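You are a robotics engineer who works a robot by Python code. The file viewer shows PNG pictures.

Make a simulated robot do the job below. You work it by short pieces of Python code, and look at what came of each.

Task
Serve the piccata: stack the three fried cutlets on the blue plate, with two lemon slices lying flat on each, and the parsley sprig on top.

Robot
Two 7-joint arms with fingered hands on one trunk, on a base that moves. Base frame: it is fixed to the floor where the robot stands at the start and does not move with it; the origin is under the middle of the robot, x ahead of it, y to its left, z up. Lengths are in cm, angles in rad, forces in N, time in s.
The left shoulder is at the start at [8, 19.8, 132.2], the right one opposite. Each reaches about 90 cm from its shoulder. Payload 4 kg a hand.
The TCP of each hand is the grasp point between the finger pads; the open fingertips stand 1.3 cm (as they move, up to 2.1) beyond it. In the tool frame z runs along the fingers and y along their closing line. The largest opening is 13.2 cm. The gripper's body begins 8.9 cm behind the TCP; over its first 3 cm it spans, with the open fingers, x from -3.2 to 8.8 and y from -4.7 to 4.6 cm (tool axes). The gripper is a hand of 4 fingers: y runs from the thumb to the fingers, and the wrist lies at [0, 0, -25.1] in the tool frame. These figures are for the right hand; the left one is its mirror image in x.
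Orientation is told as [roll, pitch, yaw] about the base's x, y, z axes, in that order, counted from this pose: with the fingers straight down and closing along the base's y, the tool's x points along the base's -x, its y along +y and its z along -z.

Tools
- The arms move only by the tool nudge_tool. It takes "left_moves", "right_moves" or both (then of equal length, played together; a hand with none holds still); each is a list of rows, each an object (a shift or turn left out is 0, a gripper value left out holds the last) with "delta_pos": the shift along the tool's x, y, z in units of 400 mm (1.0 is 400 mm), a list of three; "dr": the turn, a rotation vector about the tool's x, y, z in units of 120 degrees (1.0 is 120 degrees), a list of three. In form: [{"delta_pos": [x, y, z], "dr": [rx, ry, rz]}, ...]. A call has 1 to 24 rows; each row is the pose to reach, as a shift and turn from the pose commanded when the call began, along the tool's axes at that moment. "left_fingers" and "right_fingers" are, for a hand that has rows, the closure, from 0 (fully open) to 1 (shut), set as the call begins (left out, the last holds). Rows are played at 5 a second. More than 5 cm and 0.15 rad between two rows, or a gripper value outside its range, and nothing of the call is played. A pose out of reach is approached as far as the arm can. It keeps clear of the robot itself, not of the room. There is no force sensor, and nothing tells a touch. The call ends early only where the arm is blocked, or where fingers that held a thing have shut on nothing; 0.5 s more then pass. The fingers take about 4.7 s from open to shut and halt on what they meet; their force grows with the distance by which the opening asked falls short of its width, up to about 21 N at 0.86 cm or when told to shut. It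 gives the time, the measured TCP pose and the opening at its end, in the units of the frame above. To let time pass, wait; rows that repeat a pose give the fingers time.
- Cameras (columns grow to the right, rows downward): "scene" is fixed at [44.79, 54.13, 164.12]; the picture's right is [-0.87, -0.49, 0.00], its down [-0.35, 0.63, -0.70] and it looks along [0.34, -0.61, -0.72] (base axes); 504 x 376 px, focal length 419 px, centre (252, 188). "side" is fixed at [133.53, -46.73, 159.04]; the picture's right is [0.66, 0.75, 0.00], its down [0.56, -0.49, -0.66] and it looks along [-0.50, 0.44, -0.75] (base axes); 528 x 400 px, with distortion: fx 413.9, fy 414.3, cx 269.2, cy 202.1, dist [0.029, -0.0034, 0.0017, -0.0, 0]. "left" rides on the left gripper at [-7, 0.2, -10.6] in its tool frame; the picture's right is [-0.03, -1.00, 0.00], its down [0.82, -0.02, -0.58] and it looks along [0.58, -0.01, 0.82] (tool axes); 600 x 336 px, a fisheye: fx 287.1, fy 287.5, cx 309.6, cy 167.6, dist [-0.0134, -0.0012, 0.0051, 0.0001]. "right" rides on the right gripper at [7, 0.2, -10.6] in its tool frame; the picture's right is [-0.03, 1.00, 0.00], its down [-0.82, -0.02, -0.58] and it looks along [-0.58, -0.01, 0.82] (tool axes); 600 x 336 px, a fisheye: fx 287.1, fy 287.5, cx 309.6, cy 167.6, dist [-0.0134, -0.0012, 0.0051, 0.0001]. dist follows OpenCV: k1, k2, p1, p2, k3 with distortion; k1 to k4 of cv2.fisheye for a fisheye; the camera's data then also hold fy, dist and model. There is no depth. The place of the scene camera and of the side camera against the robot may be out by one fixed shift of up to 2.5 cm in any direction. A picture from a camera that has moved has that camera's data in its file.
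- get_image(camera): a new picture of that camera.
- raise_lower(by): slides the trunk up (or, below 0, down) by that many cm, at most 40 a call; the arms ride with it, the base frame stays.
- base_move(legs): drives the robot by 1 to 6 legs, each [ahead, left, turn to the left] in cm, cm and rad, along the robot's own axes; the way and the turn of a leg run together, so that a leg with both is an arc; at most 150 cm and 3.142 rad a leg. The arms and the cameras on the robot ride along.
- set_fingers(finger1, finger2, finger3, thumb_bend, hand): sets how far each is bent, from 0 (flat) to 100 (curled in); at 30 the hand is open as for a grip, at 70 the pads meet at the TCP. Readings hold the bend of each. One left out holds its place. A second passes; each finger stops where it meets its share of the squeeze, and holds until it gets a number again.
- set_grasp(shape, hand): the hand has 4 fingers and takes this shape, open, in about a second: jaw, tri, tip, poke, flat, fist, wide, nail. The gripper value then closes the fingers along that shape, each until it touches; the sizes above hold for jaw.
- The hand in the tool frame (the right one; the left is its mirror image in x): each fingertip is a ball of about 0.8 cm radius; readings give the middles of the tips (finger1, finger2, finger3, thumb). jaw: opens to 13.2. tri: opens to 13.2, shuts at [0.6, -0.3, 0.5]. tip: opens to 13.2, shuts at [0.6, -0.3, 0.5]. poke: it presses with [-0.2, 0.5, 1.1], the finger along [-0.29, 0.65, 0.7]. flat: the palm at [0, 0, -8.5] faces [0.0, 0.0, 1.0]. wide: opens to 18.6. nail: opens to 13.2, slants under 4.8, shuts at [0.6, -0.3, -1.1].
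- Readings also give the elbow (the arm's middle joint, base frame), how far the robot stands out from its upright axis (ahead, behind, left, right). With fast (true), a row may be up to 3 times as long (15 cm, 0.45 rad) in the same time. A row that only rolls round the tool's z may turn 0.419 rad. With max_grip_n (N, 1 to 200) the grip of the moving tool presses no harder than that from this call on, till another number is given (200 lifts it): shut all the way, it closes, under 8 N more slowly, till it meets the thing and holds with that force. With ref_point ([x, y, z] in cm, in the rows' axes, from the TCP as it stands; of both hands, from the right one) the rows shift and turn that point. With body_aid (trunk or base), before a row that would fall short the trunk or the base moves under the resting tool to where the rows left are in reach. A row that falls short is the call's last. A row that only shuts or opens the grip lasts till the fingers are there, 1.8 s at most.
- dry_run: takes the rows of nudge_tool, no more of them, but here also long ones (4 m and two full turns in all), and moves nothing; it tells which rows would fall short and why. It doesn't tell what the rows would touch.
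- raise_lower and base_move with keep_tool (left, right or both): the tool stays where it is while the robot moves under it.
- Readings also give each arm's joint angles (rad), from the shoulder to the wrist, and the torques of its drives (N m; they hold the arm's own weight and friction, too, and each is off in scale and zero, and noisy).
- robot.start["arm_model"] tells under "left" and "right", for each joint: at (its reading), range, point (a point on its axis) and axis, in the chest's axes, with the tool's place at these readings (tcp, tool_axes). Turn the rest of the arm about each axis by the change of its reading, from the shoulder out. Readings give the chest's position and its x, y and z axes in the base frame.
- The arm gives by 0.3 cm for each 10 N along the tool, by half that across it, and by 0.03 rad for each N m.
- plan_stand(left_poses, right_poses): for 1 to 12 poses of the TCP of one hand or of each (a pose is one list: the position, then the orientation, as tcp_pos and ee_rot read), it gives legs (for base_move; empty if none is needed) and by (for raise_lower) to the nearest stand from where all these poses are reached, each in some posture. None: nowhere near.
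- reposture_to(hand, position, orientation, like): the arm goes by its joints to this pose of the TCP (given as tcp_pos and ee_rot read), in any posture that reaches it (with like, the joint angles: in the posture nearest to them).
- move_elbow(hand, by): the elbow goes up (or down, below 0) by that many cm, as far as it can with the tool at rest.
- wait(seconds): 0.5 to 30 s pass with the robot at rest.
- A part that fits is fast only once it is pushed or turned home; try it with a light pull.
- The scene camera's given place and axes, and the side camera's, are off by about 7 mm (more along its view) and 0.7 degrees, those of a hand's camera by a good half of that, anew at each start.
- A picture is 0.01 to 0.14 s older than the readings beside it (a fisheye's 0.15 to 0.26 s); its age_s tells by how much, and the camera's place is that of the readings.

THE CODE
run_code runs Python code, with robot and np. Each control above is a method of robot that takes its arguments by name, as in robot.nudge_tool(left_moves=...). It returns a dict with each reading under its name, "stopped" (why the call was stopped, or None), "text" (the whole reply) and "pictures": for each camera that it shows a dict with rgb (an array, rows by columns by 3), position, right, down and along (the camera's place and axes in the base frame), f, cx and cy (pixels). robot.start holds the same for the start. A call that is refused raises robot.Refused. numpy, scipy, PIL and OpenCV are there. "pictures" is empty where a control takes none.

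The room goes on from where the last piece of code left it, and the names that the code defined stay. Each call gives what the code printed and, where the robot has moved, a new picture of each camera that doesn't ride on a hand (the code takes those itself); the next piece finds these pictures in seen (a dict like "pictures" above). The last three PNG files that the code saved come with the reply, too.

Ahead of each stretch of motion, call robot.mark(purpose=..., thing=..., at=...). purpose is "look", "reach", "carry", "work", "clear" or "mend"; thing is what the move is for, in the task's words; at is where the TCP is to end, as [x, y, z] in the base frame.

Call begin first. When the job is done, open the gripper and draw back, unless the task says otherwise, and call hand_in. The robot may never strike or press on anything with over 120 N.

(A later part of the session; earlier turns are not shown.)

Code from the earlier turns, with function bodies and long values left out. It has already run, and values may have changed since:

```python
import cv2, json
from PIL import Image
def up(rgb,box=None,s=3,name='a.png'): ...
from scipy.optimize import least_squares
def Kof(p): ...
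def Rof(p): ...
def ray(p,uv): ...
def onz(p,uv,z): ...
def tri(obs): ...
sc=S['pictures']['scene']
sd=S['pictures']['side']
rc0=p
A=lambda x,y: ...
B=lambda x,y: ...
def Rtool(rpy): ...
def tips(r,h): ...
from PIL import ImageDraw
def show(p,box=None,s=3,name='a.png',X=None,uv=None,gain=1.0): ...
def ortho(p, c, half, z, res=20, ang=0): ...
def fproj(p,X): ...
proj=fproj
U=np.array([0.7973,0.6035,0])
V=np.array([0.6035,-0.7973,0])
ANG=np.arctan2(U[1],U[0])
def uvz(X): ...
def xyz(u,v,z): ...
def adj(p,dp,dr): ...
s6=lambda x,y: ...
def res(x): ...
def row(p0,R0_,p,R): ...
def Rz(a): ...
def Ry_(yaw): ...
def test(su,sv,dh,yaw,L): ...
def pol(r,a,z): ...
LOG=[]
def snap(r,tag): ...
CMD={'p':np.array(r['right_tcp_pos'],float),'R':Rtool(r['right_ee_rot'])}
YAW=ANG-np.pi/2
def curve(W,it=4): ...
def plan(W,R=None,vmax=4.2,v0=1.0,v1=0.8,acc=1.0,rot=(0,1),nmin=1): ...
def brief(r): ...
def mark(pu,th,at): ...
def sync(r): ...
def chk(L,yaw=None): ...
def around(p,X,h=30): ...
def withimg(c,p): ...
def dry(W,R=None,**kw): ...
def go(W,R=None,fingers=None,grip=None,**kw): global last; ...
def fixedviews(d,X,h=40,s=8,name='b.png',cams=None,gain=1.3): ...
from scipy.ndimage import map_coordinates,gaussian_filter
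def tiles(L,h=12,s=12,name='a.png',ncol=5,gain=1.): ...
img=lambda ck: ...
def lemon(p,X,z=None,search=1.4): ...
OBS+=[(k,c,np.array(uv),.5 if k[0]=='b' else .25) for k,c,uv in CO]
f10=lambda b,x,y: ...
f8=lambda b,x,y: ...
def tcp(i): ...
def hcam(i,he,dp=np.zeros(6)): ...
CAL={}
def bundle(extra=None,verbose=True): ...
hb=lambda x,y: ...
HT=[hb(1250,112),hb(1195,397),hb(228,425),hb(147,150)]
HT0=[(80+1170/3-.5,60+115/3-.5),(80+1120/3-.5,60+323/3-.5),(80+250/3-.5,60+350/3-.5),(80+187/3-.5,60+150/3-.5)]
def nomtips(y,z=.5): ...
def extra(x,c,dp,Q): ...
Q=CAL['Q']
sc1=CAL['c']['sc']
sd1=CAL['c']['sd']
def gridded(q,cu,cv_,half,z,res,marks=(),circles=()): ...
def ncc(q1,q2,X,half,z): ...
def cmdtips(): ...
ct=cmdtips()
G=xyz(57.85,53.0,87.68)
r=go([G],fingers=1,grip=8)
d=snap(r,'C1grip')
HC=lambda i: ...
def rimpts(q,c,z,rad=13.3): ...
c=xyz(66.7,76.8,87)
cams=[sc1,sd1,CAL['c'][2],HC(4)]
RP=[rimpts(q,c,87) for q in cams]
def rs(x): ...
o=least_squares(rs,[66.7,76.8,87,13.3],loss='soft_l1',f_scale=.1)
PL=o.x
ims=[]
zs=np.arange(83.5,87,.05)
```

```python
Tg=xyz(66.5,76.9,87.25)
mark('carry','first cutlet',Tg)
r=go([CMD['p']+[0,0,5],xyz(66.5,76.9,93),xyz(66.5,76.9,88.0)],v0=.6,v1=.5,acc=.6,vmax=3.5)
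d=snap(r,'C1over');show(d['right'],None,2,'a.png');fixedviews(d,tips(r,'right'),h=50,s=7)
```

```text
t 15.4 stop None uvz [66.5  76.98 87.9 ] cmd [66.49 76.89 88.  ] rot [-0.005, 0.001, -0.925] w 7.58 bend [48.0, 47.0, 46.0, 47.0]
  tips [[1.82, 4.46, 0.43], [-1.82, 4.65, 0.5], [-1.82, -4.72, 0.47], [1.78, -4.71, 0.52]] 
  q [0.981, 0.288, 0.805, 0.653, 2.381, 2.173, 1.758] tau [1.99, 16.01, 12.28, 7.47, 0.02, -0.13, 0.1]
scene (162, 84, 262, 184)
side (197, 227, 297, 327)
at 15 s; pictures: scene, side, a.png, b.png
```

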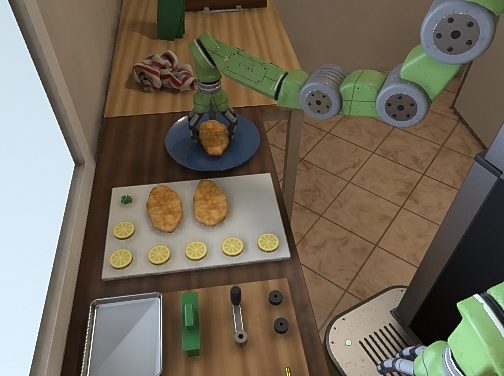

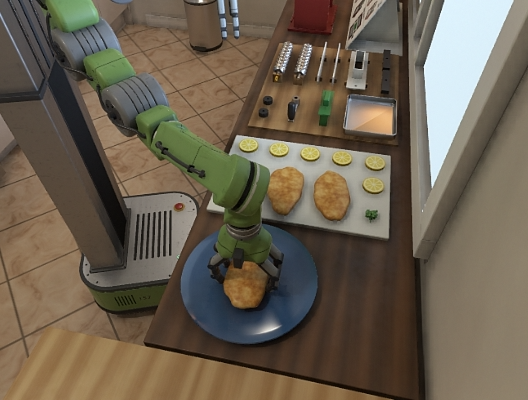

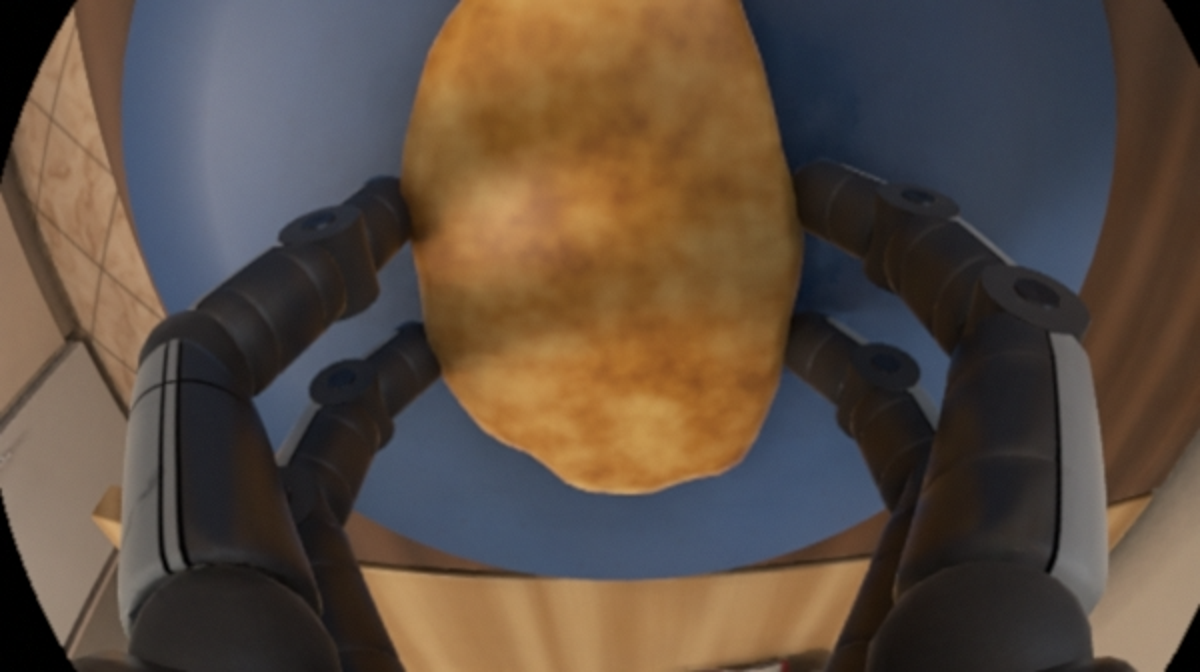

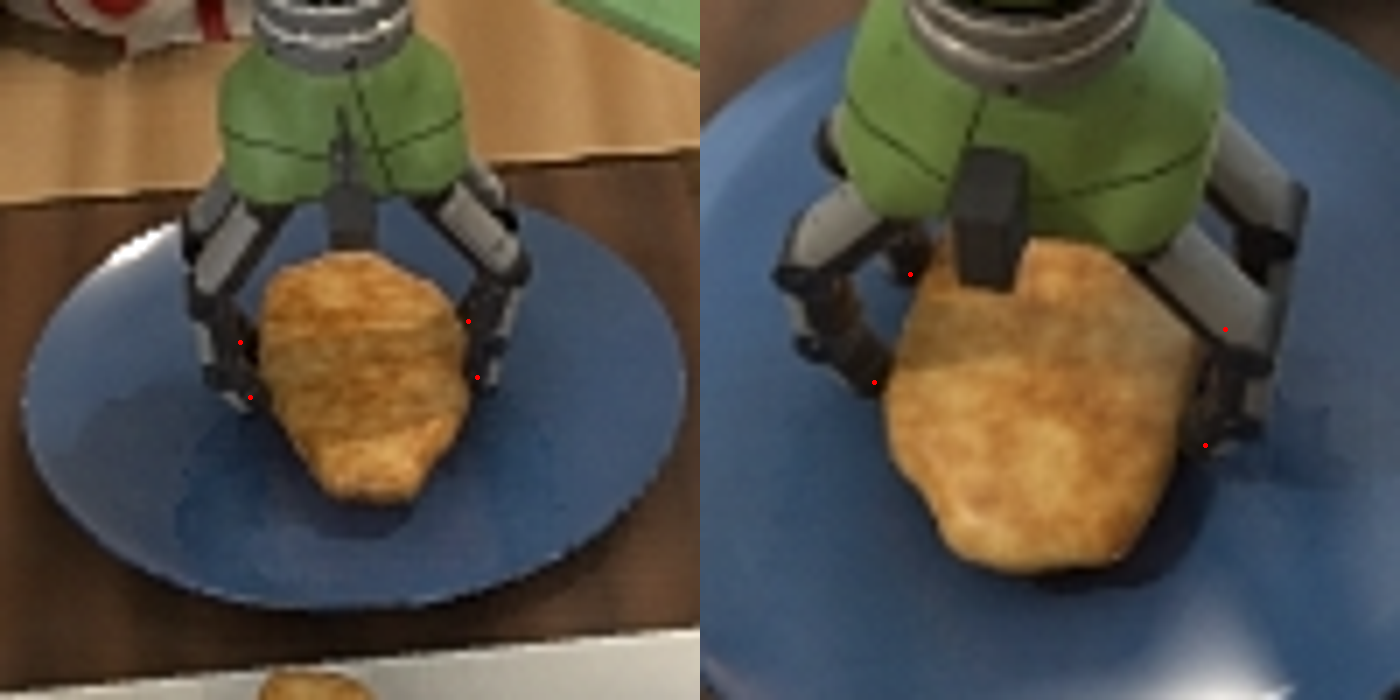

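```python
r=go([Tg],v0=.45,v1=.35)
d=snap(r,'C1set')
up1=xyz(66.3,75.5,91.5)
mark('clear','first cutlet',up1)
r=go([Tg],fingers=.26)
d=snap(r,'C1open')
r=go([Tg+[0,0,3],up1],v0=1,v1=2)
d=snap(r,'C1up')
zs=np.arange(86.5,89,.05)
for a,b in((HC(-1),HC(-2)),(HC(-1),withimg(sc1,d['scene'])),(HC(-2),withimg(sc1,d['scene']))):
    n=[ncc(a,b,xyz(66.5,76.5,0),2.8,z) for z in zs];print(zs[np.argmax(n)],max(n))
Image.fromarray(np.hstack([gridded(HC(k),66.5,76.5,9,87.4,27) for k in (-3,-2,-1)])).save('a.png')
```

```text
t 16.1 stop None uvz [66.42 76.77 87.33] cmd [66.49 76.89 87.25] rot [-0.005, 0.001, -0.925] w 7.58 bend [48.0, 47.0, 46.0, 47.0]
  tips [[1.82, 4.46, 0.43], [-1.82, 4.65, 0.5], [-1.82, -4.72, 0.47], [1.78, -4.71, 0.52]] 
  q [0.979, 0.286, 0.789, 0.66, 2.391, 2.155, 1.77] tau [1.99, 16.22, 11.9, 7.53, 0.12, -0.22, 0.15]
t 17.5 stop None uvz [66.51 76.77 87.28] cmd [66.49 76.89 87.25] rot [-0.005, 0.001, -0.925] w 9.58 bend [41.0, 41.0, 40.0, 41.0]
  tips [[1.83, 5.54, 0.56], [-1.88, 5.61, 0.48], [-1.77, -5.68, 0.58], [1.83, -5.71, 0.44]] 
  q [0.979, 0.29, 0.787, 0.658, 2.393, 2.154, 1.77] tau [2.1, 15.34, 11.14, 6.7, -0.01, -0.16, 0.13]
t 18.6 stop None uvz [66.41 75.36 91.48] cmd [66.29 75.49 91.5 ] rot [-0.002, -0.002, -0.925] w 9.59 bend [41.0, 41.0, 40.0, 41.0]
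  tips [[1.83, 5.54, 0.56], [-1.88, 5.61, 0.48], [-1.77, -5.68, 0.58], [1.83, -5.71, 0.44]] 
  q [0.956, 0.225, 0.935, 0.672, 2.288, 2.316, 1.689] tau [2.48, 15.53, 11.12, 6.69, 0.17, -0.11, 0.08]
88.64999999999988 0.31752695002825543
87.39999999999995 0.7807207112106815
87.29999999999995 0.3728390123525516
at 19 s; pictures: scene, side, a.png
```

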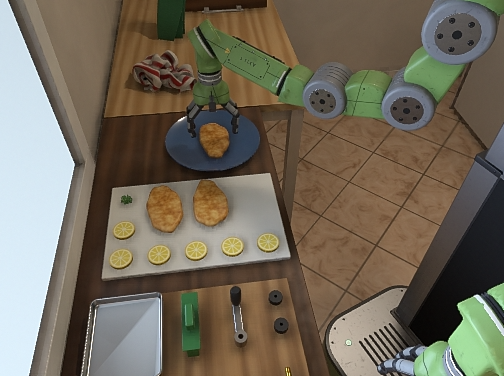

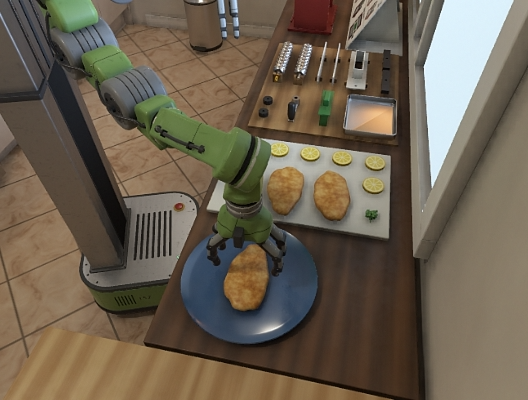

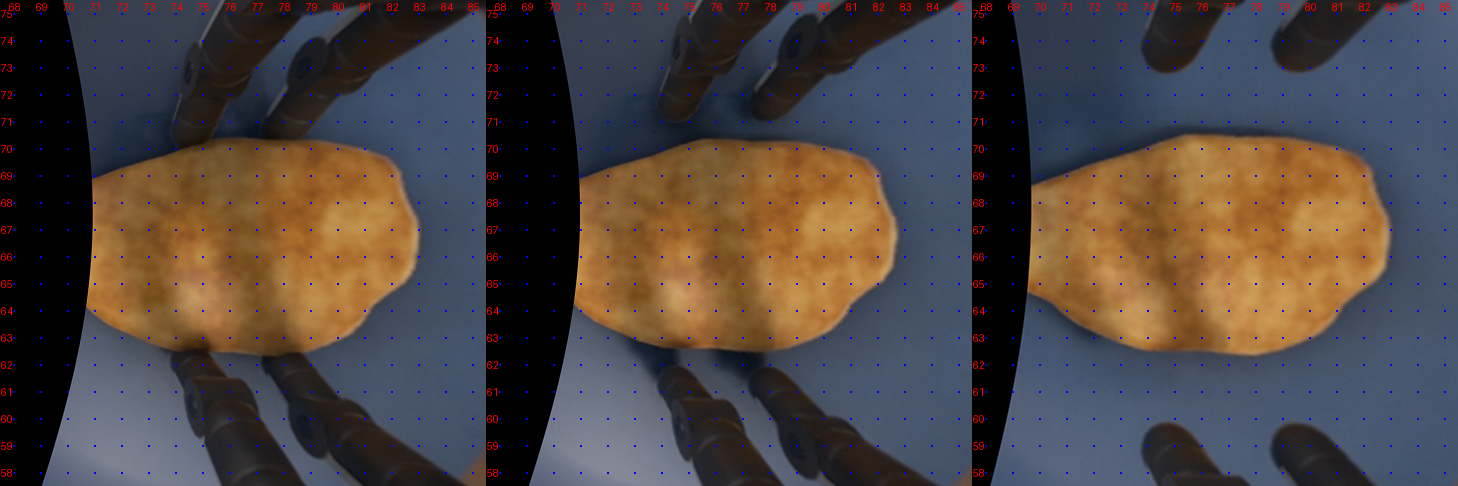

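```python
def at(X,z): return np.array([X[0],X[1],z])
def hover(k,via=()):
    X=Q[k];mark('reach','lemon slice',at(X,87.6))
    r=go(list(via)+[at(X,CMD['p'][2]+.5),at(X,89.3)],fingers=.55,v0=1.5,v1=.7,acc=1)
    d=snap(r,k+'hover');Xw,uv,cst=lemon(HC(-1),X);print('lemon',uvz(Xw),cst,'rel tcp',uvz(Xw-np.array(r['right_tcp_pos'])))
    return d,Xw,uv
d,Xw,uv=hover('L1')
OBS.append(('L1',len(LOG)-1,uv,.2))
s_,d_=withimg(sc1,d['scene']),withimg(sd1,d['side'])
for v in (72,76,80):
    n=[ncc(s_,d_,xyz(66.5,v,0),2.2,z) for z in zs];print(zs[np.argmax(n)],max(n))
Image.fromarray(np.hstack([gridded(q,66.5,76.5,9,87.3,36,circles=[(66.5,73.5,2.5),(66.6,79,2.5)]) for q in (s_,d_)])).save('a.png')
show(d['right'],None,2,'b.png')
```

```text
t 22.3 stop None uvz [57.21 38.49 89.42] cmd [57.27 38.27 89.3 ] rot [-0.004, -0.001, -0.925] w 5.88 bend [52.0, 52.0, 52.0, 52.0]
  tips [[1.78, 3.76, 0.49], [-1.87, 3.71, 0.47], [-1.85, -3.75, 0.52], [1.85, -3.8, 0.44]] 
  q [0.119, -0.483, 1.077, 1.391, 2.054, 2.628, 2.292] tau [1.64, 7.4, 8.95, 6.61, 0.23, -0.22, 0.15]
lemon [57.46 38.16 87.07] 0.07191784945609839 rel tcp [ 0.24 -0.33 -2.35]
87.29999999999995 0.9483045148979429
87.29999999999995 0.9622763995636191
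87.29999999999995 0.9230415353433254
at 22 s; pictures: scene, side, a.png, b.png
```

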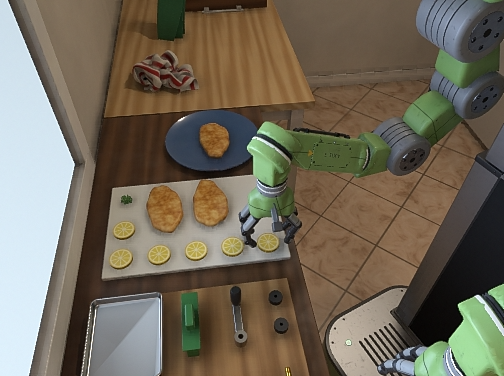

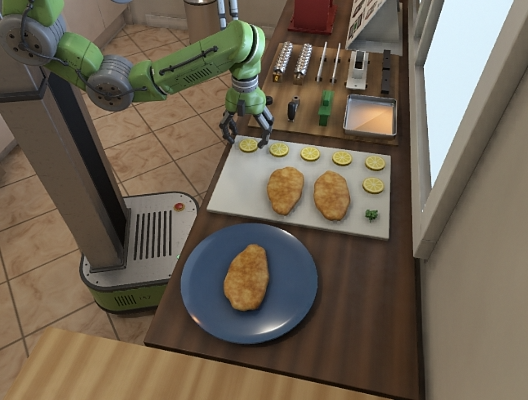

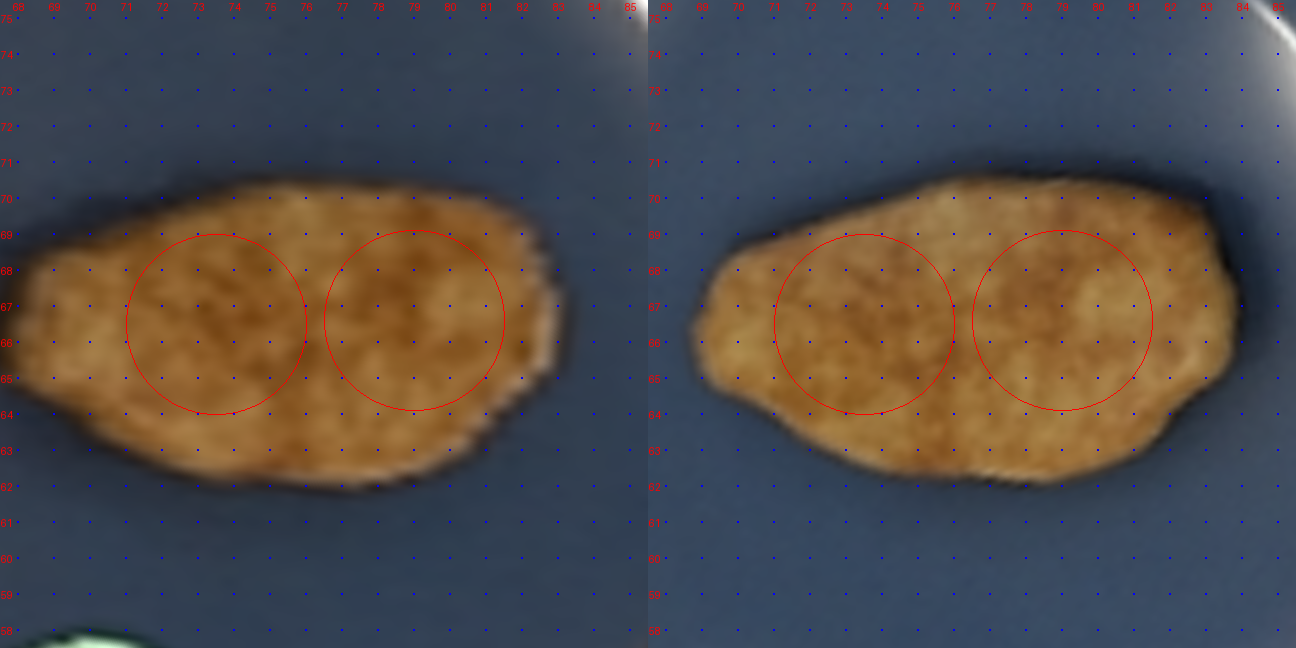

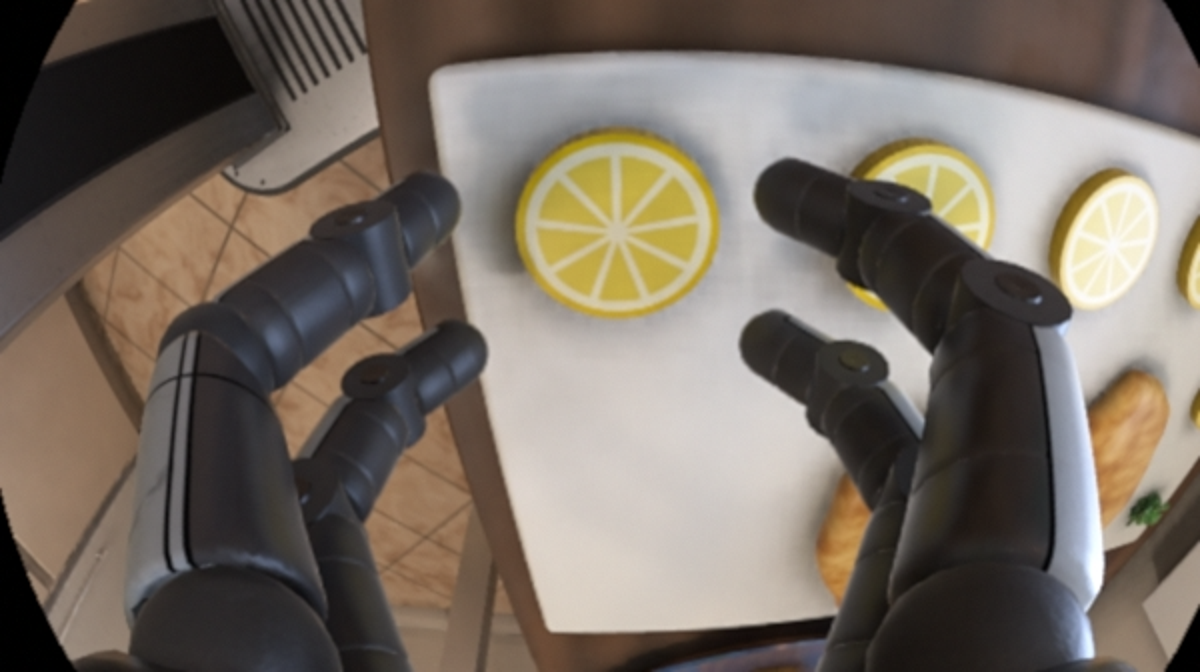

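```python
E=np.array([tcp(i)[1].T@(LOG[i]['right']['position']-tcp(i)[0]) for i in range(len(LOG))]);print(E.mean(0),E.std(0))
ER=np.array([Rof(LOG[i]['right'])@tcp(i)[1] for i in range(len(LOG))]);print(ER.std(0).max())
Em=E.mean(0);uu,_,vv=np.linalg.svd(ER.mean(0));ERm=uu@vv
def CC(d,p=None,R=None):
    # hand camera at the commanded pose
    p=CMD['p'] if p is None else p;R=CMD['R'] if R is None else R
    q=dict(d['right']);q['position']=p+R@Em;q['right'],q['down'],q['along']=ERm@R.T
    return adj(q,R@CAL['he'][:3],R@CAL['he'][3:])
Xc,_,cst=lemon(CC(d),Q['L1']);print(uvz(Xc),cst)
G=at((Xc+Xw)/2,87.52)
r=go([G],v0=.8,v1=.4,acc=.4)
d=snap(r,'L1down');print(uvz(lemon(CC(d),Q['L1'])[0]))
r=go([G],fingers=1,grip=5)
d=snap(r,'L1grip');print(uvz(lemon(CC(d),Q['L1'])[0]));show(d['right'],None,2,'a.png');fixedviews(d,tips(r,'right'),h=30,s=10)
```

```text
[  7.05   0.27 -10.59] [0.12 0.06 0.06]
0.0010819787586230554
[57.46 37.93 87.07] 0.07486704138847963
t 23.5 stop None uvz [57.34 38.12 87.7 ] cmd [57.46 38.04 87.52] rot [-0.003, -0.001, -0.925] w 5.9 bend [52.0, 52.0, 52.0, 52.0]
  tips [[1.76, 3.75, 0.55], [-1.87, 3.71, 0.47], [-1.85, -3.75, 0.52], [1.85, -3.8, 0.44]] 
  q [0.112, -0.442, 0.976, 1.421, 2.112, 2.557, 2.356] tau [2.69, 6.32, 8.87, 5.88, -0.05, -0.24, 0.09]
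[57.51 37.98 87.07]
t 25.2 stop None uvz [57.34 38.15 87.71] cmd [57.46 38.04 87.52] rot [-0.003, -0.002, -0.925] w 3.0 bend [60.0, 60.0, 61.0, 62.0]
  tips [[1.78, 2.43, 0.51], [-1.85, 2.41, 0.55], [-1.81, -2.42, 0.53], [1.85, -2.25, 0.47]] 
  q [0.112, -0.442, 0.977, 1.419, 2.112, 2.559, 2.356] tau [2.14, 6.38, 8.08, 5.9, 0.16, -0.2, 0.16]
[57.6  37.94 87.07]
scene (237, 211, 297, 271)
side (218, 113, 278, 173)
at 25 s; pictures: scene, side, a.png, b.png
```

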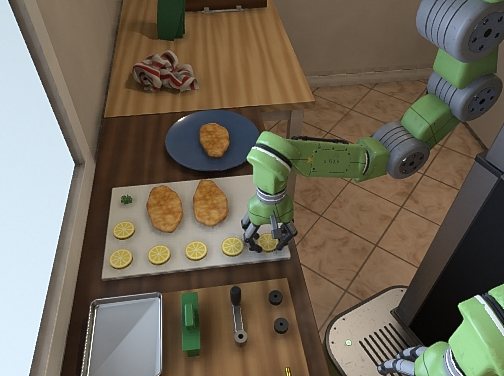

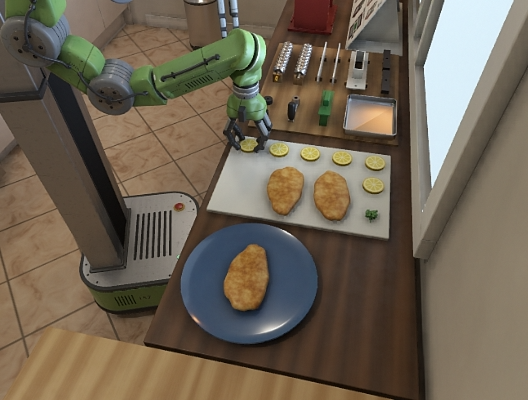

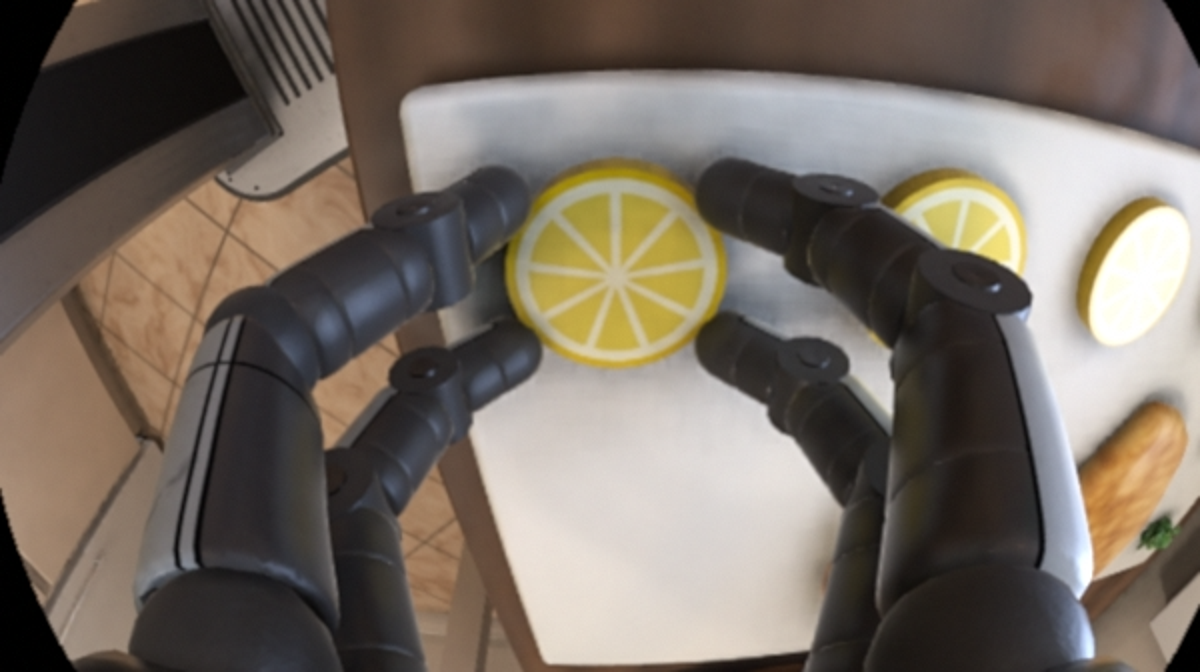

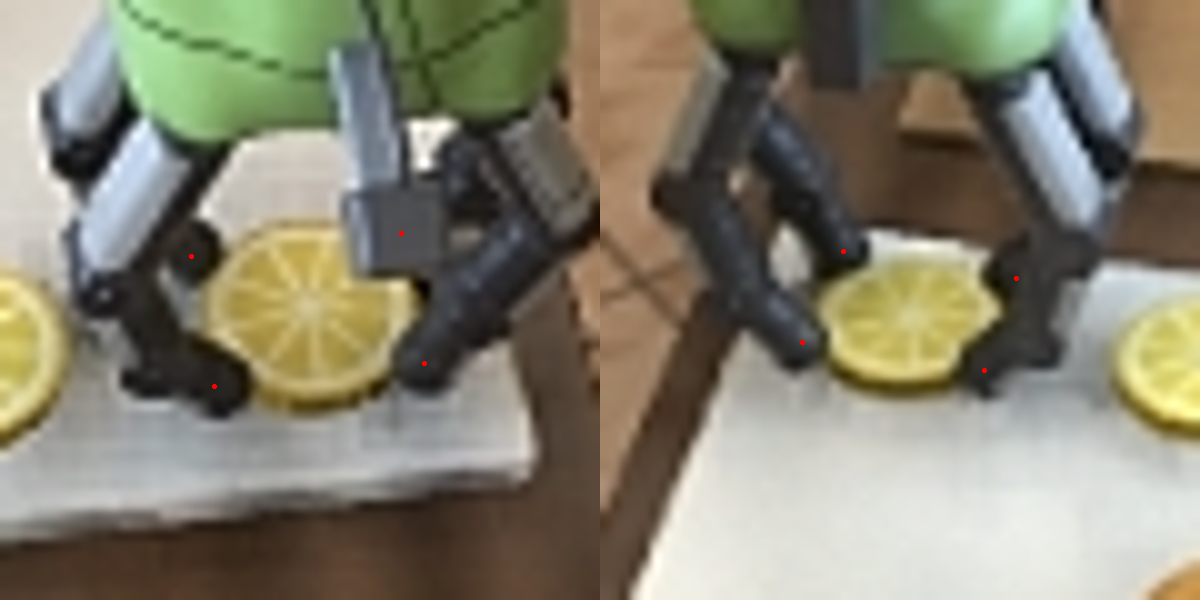

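```python
Tg=xyz(66.5,78.9,88.65)
mark('carry','lemon slice',Tg)
uv0=lemon(CC(d),Q['L1'])[1]
r=go([G+[0,0,2.2]],v0=.4,v1=1.2,acc=.4)
d=snap(r,'L1lift');o=lemon(CC(d),at(G,87.07+2.2));print(uvz(o[0]),o[1]-uv0,o[2]);show(d['right'],None,2,'a.png')
```

```text
t 26.4 stop None uvz [57.55 38.11 89.7 ] cmd [57.46 38.04 89.72] rot [-0.004, -0.001, -0.925] w 2.59 bend [63.0, 62.0, 62.0, 63.0]
  tips [[1.77, 2.08, 0.38], [-1.8, 2.17, 0.55], [-1.81, -2.21, 0.49], [1.88, -1.72, 0.35]] 
  q [0.112, -0.469, 1.073, 1.386, 2.04, 2.644, 2.285] tau [1.88, 6.88, 9.51, 6.98, 0.13, -0.2, 0.13]
[57.48 37.75 89.27] [-2.92 -3.86] 0.43985728750187786
at 26 s; pictures: scene, side, a.png
```

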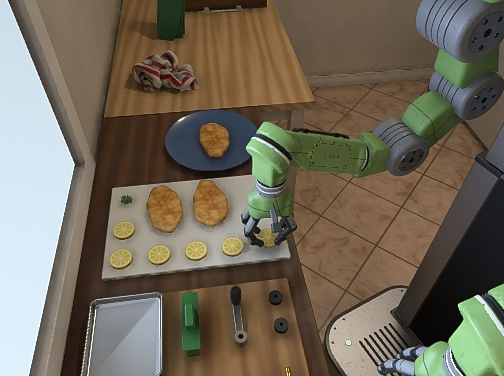

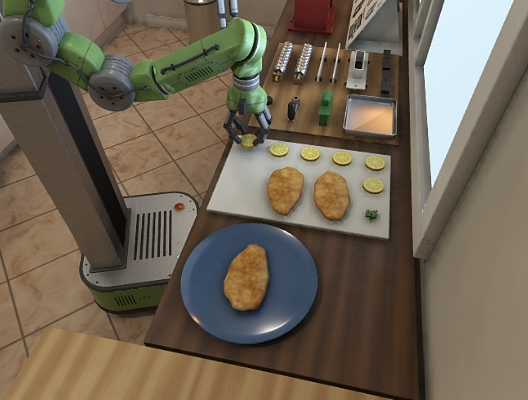

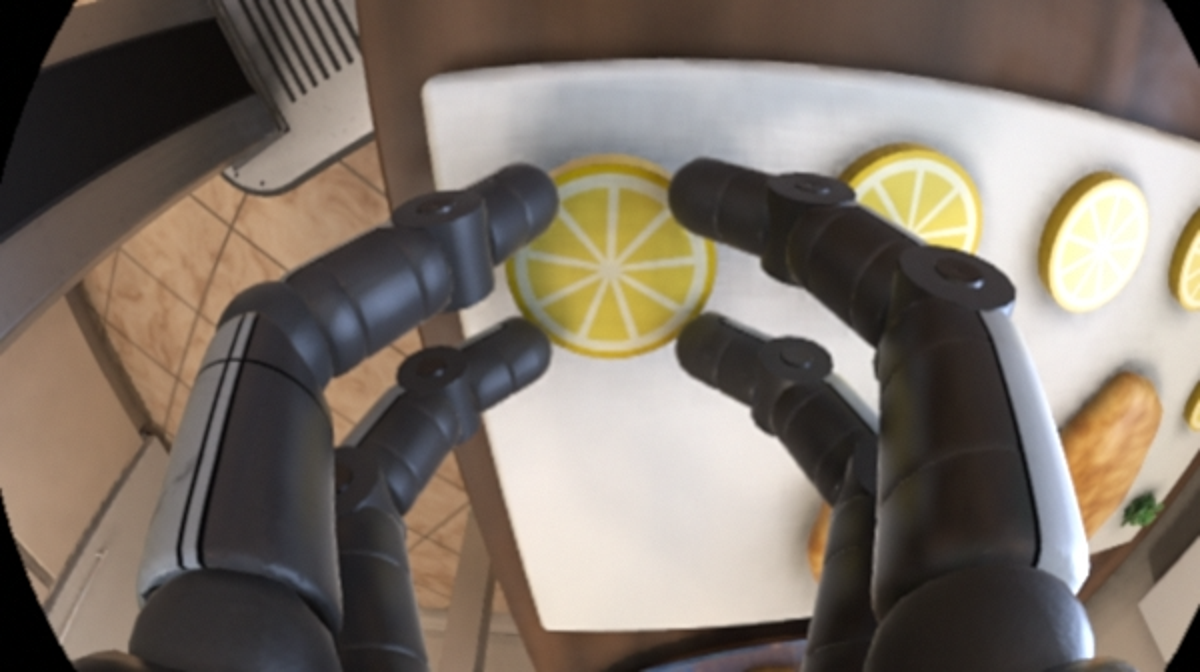

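```python
def lemonpose(q,X):
    # fit the white ring (inner edge of the peel) and the hub in 3D
    g=np.asarray(q['rgb']).astype(float);b=gaussian_filter(g[...,2],.7);ye=(g[...,1]>70)
    Xw,uvc,_=lemon(q,X);pts_=[]
    for a in np.arange(0,6.28,.08):
        rr=np.arange(1.6,2.7,.02);uv=proj(q,Xw+rr[:,None]*(np.cos(a)*U+np.sin(a)*V))
        s=map_coordinates(b,uv.T[::-1],order=1);gg=map_coordinates(g[...,1],uv.T[::-1],order=1)
        k=np.argmin(np.gradient(gaussian_filter(s,1.5)))
        if gg[:min(k+6,len(gg))].min()>.62*gg.max(): pts_.append(uv[k])
    return np.array(pts_),uvc
def fitring(q,pp,X,rad=None):
    dd=ray(q,pp);o=q['position']
    def f(x):
        c=np.r_[x[:2],X[2] if rad is None else x[2]];n=x[3]*U+x[4]*V+[0,0,1]
        Y=o+dd*(((c-o)@n)/(dd@n))[:,None];return np.linalg.norm(Y-c,axis=1)-(x[2] if rad is None else rad)
    s=least_squares(f,np.r_[X[:2],2.2 if rad is None else X[2],0,0],loss='cauchy',f_scale=.03);return s.x,np.median(abs(s.fun))
idx={l['tag']:i for i,l in enumerate(LOG)}
for i in (1,0,idx['L1hover'],idx['L1down'],idx['L1grip']):
    pp,_=lemonpose(HC(i),Q['L1']);print(LOG[i]['tag'],len(pp),np.round(fitring(HC(i),pp,Q['L1'])[0],3).tolist())
g=robot.get_image(camera='right');print(g['text'],g['taken'])
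d=snap(r,'L1lift2')
for i in(-2,-1):
    pp,_=lemonpose(HC(i),at(G,88.8));print(len(pp),fitring(HC(i),pp,at(G,88.8),2.25))
show(d['right'],(190,50,430,210),5,'a.png',uv=pp,gain=1.3);fixedviews(d,tips(r,'right'),h=30,s=10)
```

```text
preC1 79 [68.773, 3.976, 2.245, 0.003, 0.001]
stand1 79 [68.747, 4.122, 2.237, 0.003, -0.013]
L1hover 79 [68.838, 4.261, 2.233, -0.0, 0.003]
L1down 79 [68.731, 4.243, 2.239, 0.005, 0.002]
L1grip 70 [68.785, 4.342, 2.162, 0.026, -0.057]
taken 
44 (array([68.91,  4.2 , 88.03, -0.01, -0.1 ]), np.float64(0.00640398711758694))
45 (array([68.91,  4.2 , 88.03, -0.01, -0.1 ]), np.float64(0.006634952694539731))
scene (236, 206, 296, 266)
side (219, 107, 279, 167)
at 26 s; pictures: a.png, b.png
```

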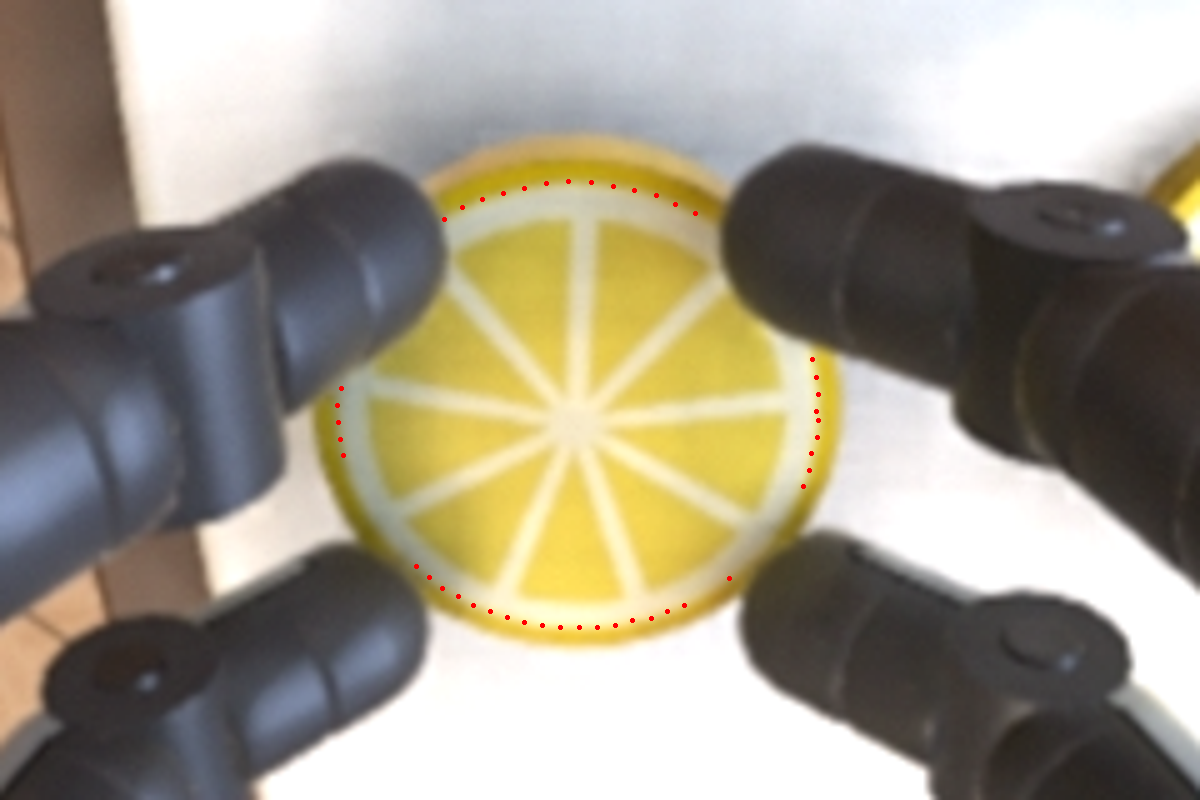

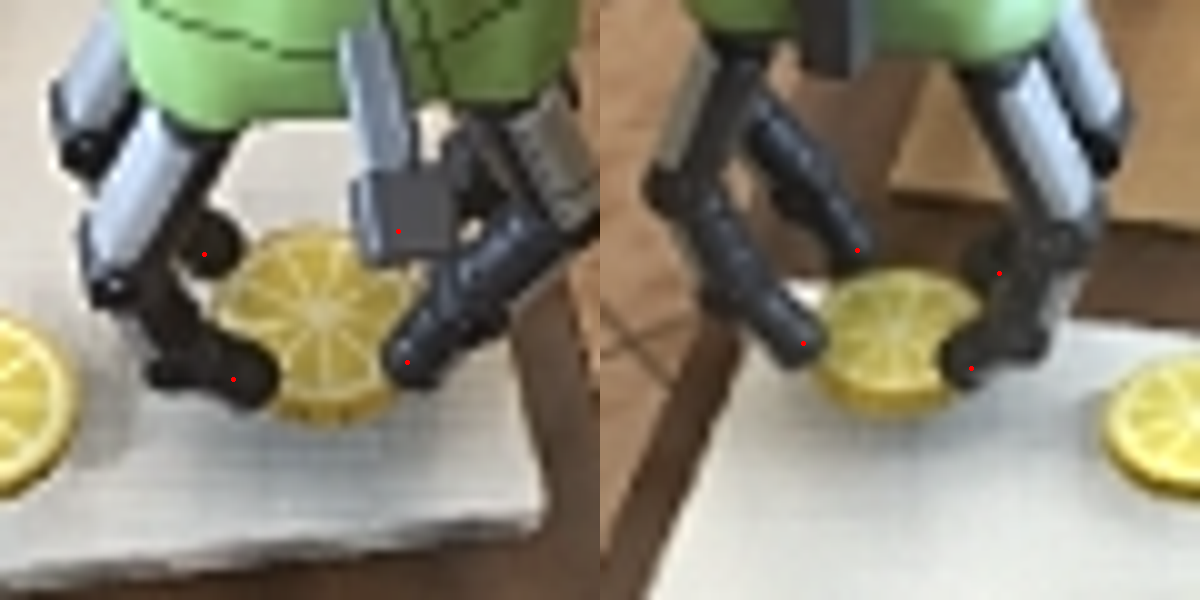

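```python
s_,d_=withimg(sc1,d['scene']),withimg(sd1,d['side'])
ob=[(s_,(267.3,236.7)),(d_,(247.8,139.3)),(HC(-1),(190+575/5-.5,50+425/5-.5))]
for oo in (ob[:2],ob): X,e=tri(oo);print(uvz(X),e)
zl=X[2]
ims=[gridded(HC(idx['L1down']),57.4,38.1,4,87.07,55,circles=[(57.36,38.1,2.52)]),gridded(HC(idx['L1grip']),57.4,38.1,4,87.07,55,circles=[(57.46,38.05,2.52)]),gridded(HC(-1),57.4,38.1,4,zl,55,circles=[tuple(uvz(X)[:2])+(2.52,)])]
im2=[gridded(withimg(sc1,LOG[idx['L1grip']]['scene']),57.4,38.1,4,87.07,55,circles=[(57.36,38.2,2.52)])]+[gridded(q,57.4,38.1,4,zl,55,circles=[tuple(uvz(X)[:2])+(2.52,)]) for q in (s_,d_)]
Image.fromarray(np.vstack([np.hstack(ims),np.hstack(im2)])).save('a.png')
```

```text
[57.34 38.34 88.72] [0.08, 0.08]
[57.37 38.2  88.63] [0.16, 0.15, 0.21]
at 26 s; pictures: a.png
```

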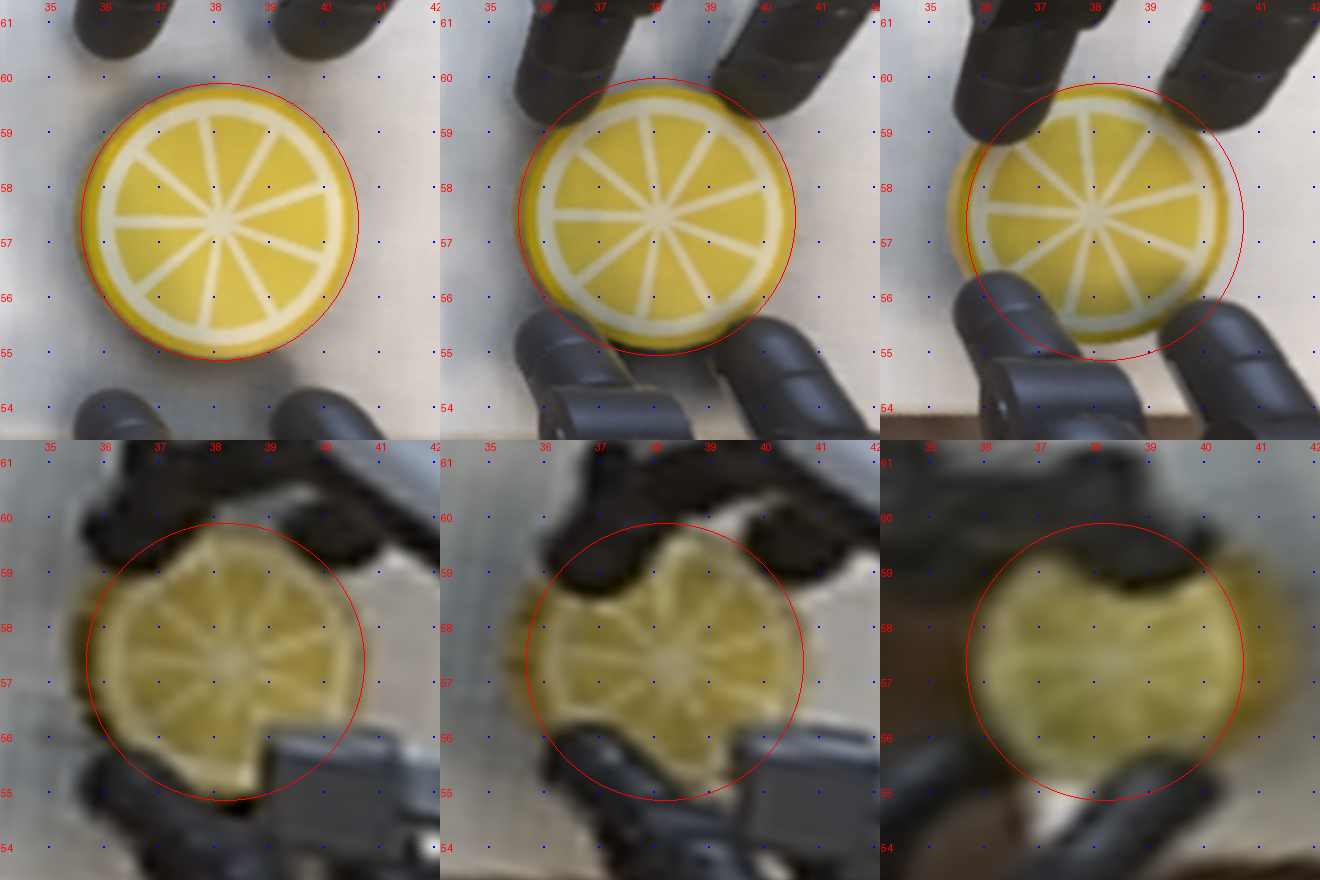

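```python
r=go([CMD['p']+[0,0,.3]],grip=2)
d=snap(r,'L1ease');show(d['right'],(190,50,430,210),5,'a.png',gain=1.3);fixedviews(d,tips(r,'right'),h=30,s=10)
```

```text
t 27.1 stop None uvz [57.53 37.93 89.94] cmd [57.46 38.04 90.02] rot [-0.004, -0.001, -0.925] w 2.53 bend [63.0, 61.0, 62.0, 64.0]
  tips [[1.8, 1.94, 0.56], [-1.8, 2.17, 0.55], [-1.81, -2.21, 0.49], [1.88, -1.72, 0.35]] 
  q [0.108, -0.471, 1.086, 1.381, 2.032, 2.655, 2.281] tau [2.55, 6.9, 9.65, 6.25, 0.03, -0.11, 0.07]
scene (236, 206, 296, 266)
side (219, 106, 279, 166)
at 27 s; pictures: scene, side, a.png, b.png
```

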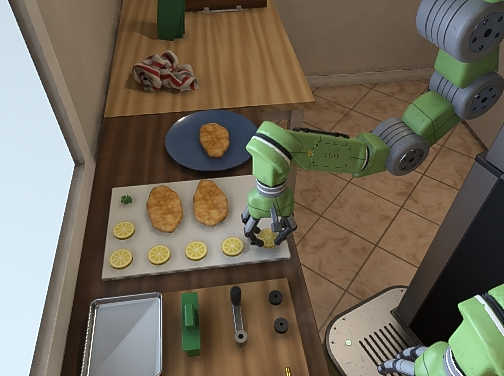

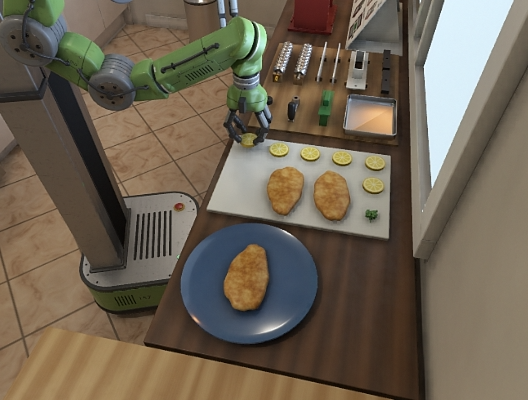

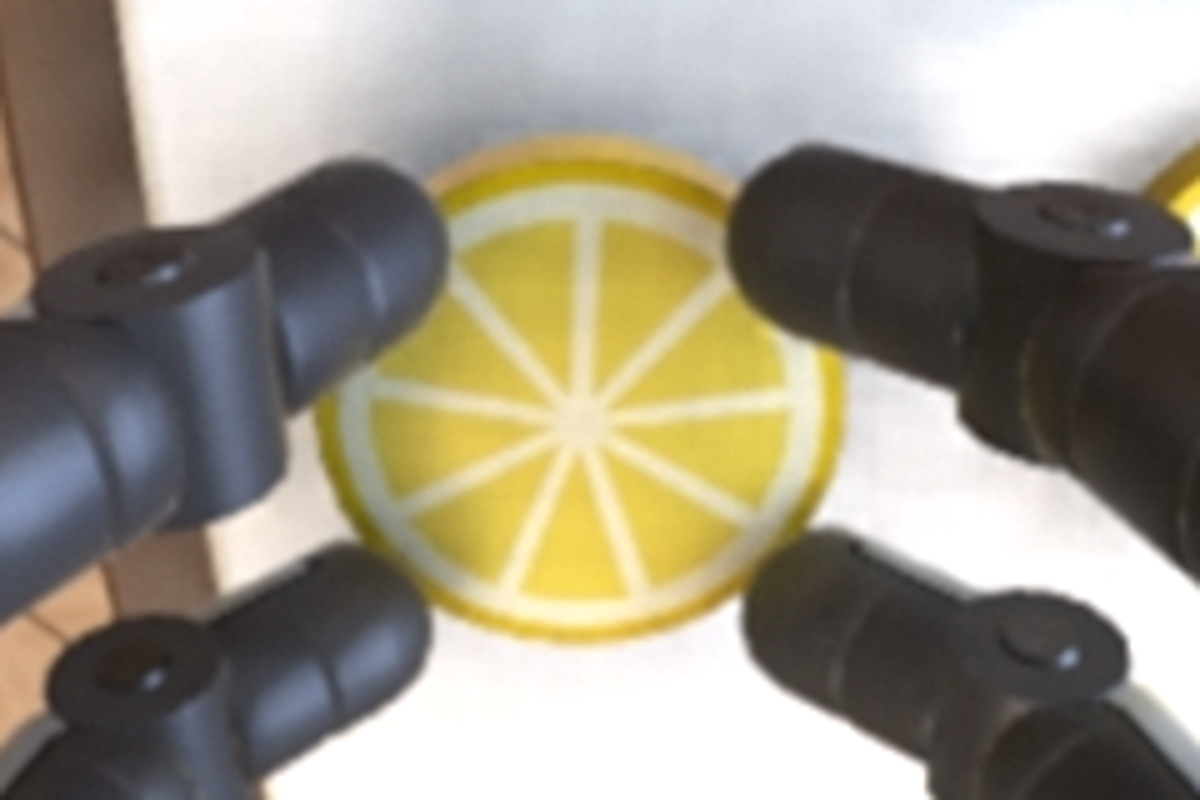

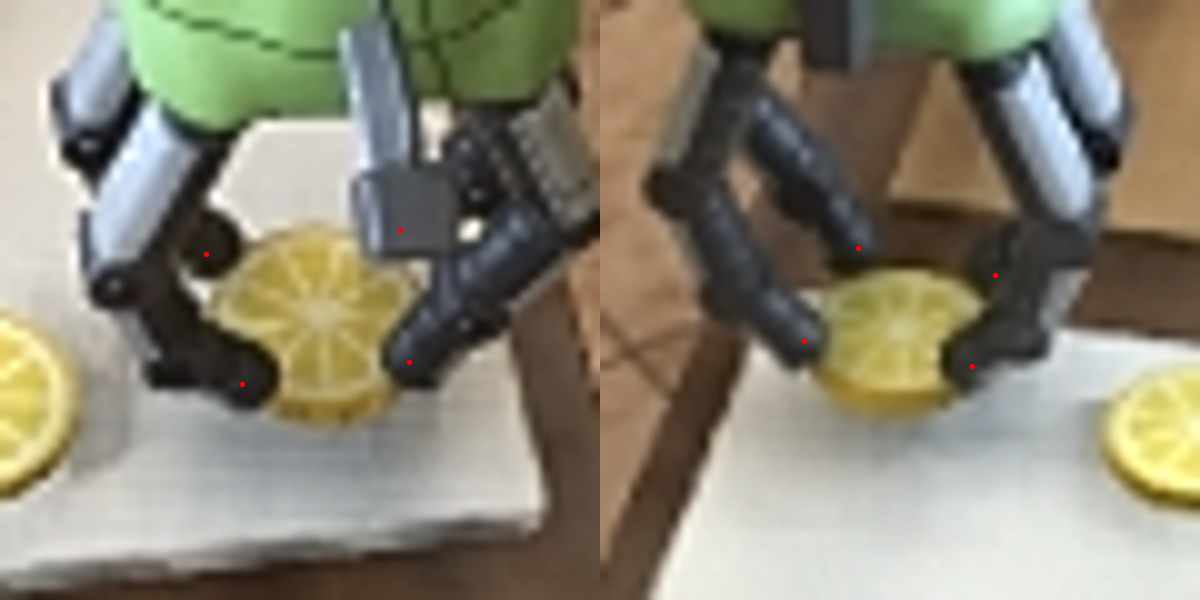

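```python
Tg=xyz(66.5,78.95,89.0)
mark('carry','lemon slice',Tg)
r=go([at(CMD['p'],91.5),at(Tg,92),Tg],v0=.7,v1=.4,acc=.6,vmax=3.6)
d=snap(r,'L1set');show(d['right'],None,2,'a.png',gain=1.2);fixedviews(d,tips(r,'right'),h=35,s=9)
```

```text
t 28.2 stop stopped in row 4 (right hand): the held thing left the tool; the commanded pose is now the measured one uvz [58.39 41.77 91.27] cmd [66.49 78.94 89.  ] rot [-0.004, 0.001, -0.925] w 0.49 bend [67.0, 67.0, 67.0, 69.0]
  tips [[1.74, 1.25, 0.56], [-1.79, 1.29, 0.44], [-1.8, -1.24, 0.49], [1.84, -0.94, 0.47]] 
  q [0.222, -0.499, 1.169, 1.323, 2.037, 2.653, 2.171] tau [1.84, 7.33, 9.6, 6.27, 0.02, -0.13, 0.12]
['stopped in row 4 (right hand): the held thing left the tool; the commanded pose is now the measured one']
Traceback (most recent call last):
  File "code27", line 4, in <module>
    r=go([at(CMD['p'],91.5),at(Tg,92),Tg],v0=.7,v1=.4,acc=.6,vmax=3.6)
  File "code13", line 14, in go
    if r['stopped'] or 'out of reach' in r['text']: sync(r);raise RuntimeError('stopped')
                                                            ^^^^^^^^^^^^^^^^^^^^^^^^^^^^^
RuntimeError: stopped
at 28 s; pictures: scene, side
```

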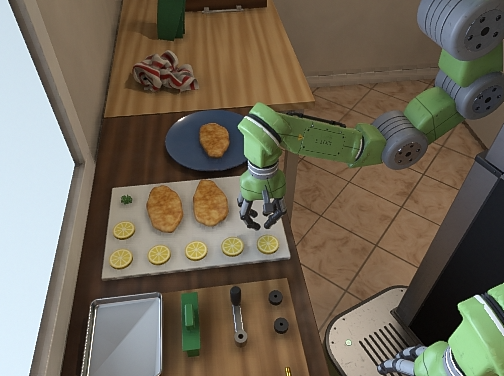

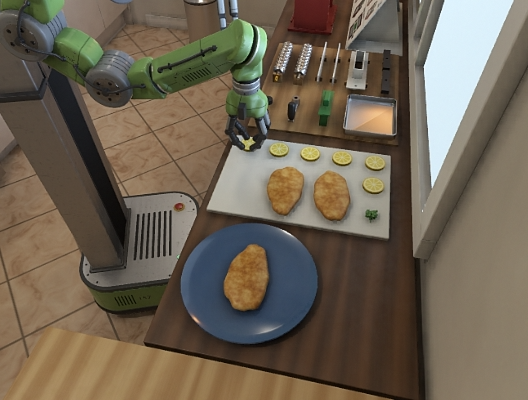

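```python
def resync(r):
    sync(r);ct=cmdtips();CMD['p']=ct.mean(0)-CMD['R']@np.mean(r['right_fingertips'],0);print('resync',uvz(CMD['p']))
resync(last)
X=Q['L1'];mark('mend','lemon slice',at(X,87.5))
r=go([at(X,91),at(X,89.2)],YAW,fingers=.55,v0=.6,v1=.4,acc=.2,nmin=8)
d=snap(r,'L1hover2');Xw,uv,cst=lemon(HC(-1),X);Xc=lemon(CC(d),X)[0];print(uvz(Xw),uvz(Xc),cst)
pp,_=lemonpose(HC(-1),Xw);print(fitring(HC(-1),pp,Xw))
show(d['right'],None,2,'a.png')
```

```text
resync [58.44 41.76 91.17]
t 30.2 stop None uvz [57.38 38.3  89.34] cmd [57.27 38.27 89.2 ] rot [-0.004, -0.002, -0.925] w 5.84 bend [52.0, 52.0, 52.0, 52.0]
  tips [[1.81, 3.63, 0.5], [-1.84, 3.75, 0.48], [-1.83, -3.72, 0.51], [1.81, -3.69, 0.48]] 
  q [0.117, -0.503, 1.107, 1.351, 2.108, 2.56, 2.347] tau [2.46, 7.34, 9.35, 6.74, 0.22, -0.22, 0.12]
[57.58 37.39 87.07] [57.53 37.37 87.07] 0.1033166534178048
(array([68.47,  4.95,  2.19,  0.  ,  0.  ]), np.float64(0.0035318873111065407))
at 30 s; pictures: scene, side, a.png
```

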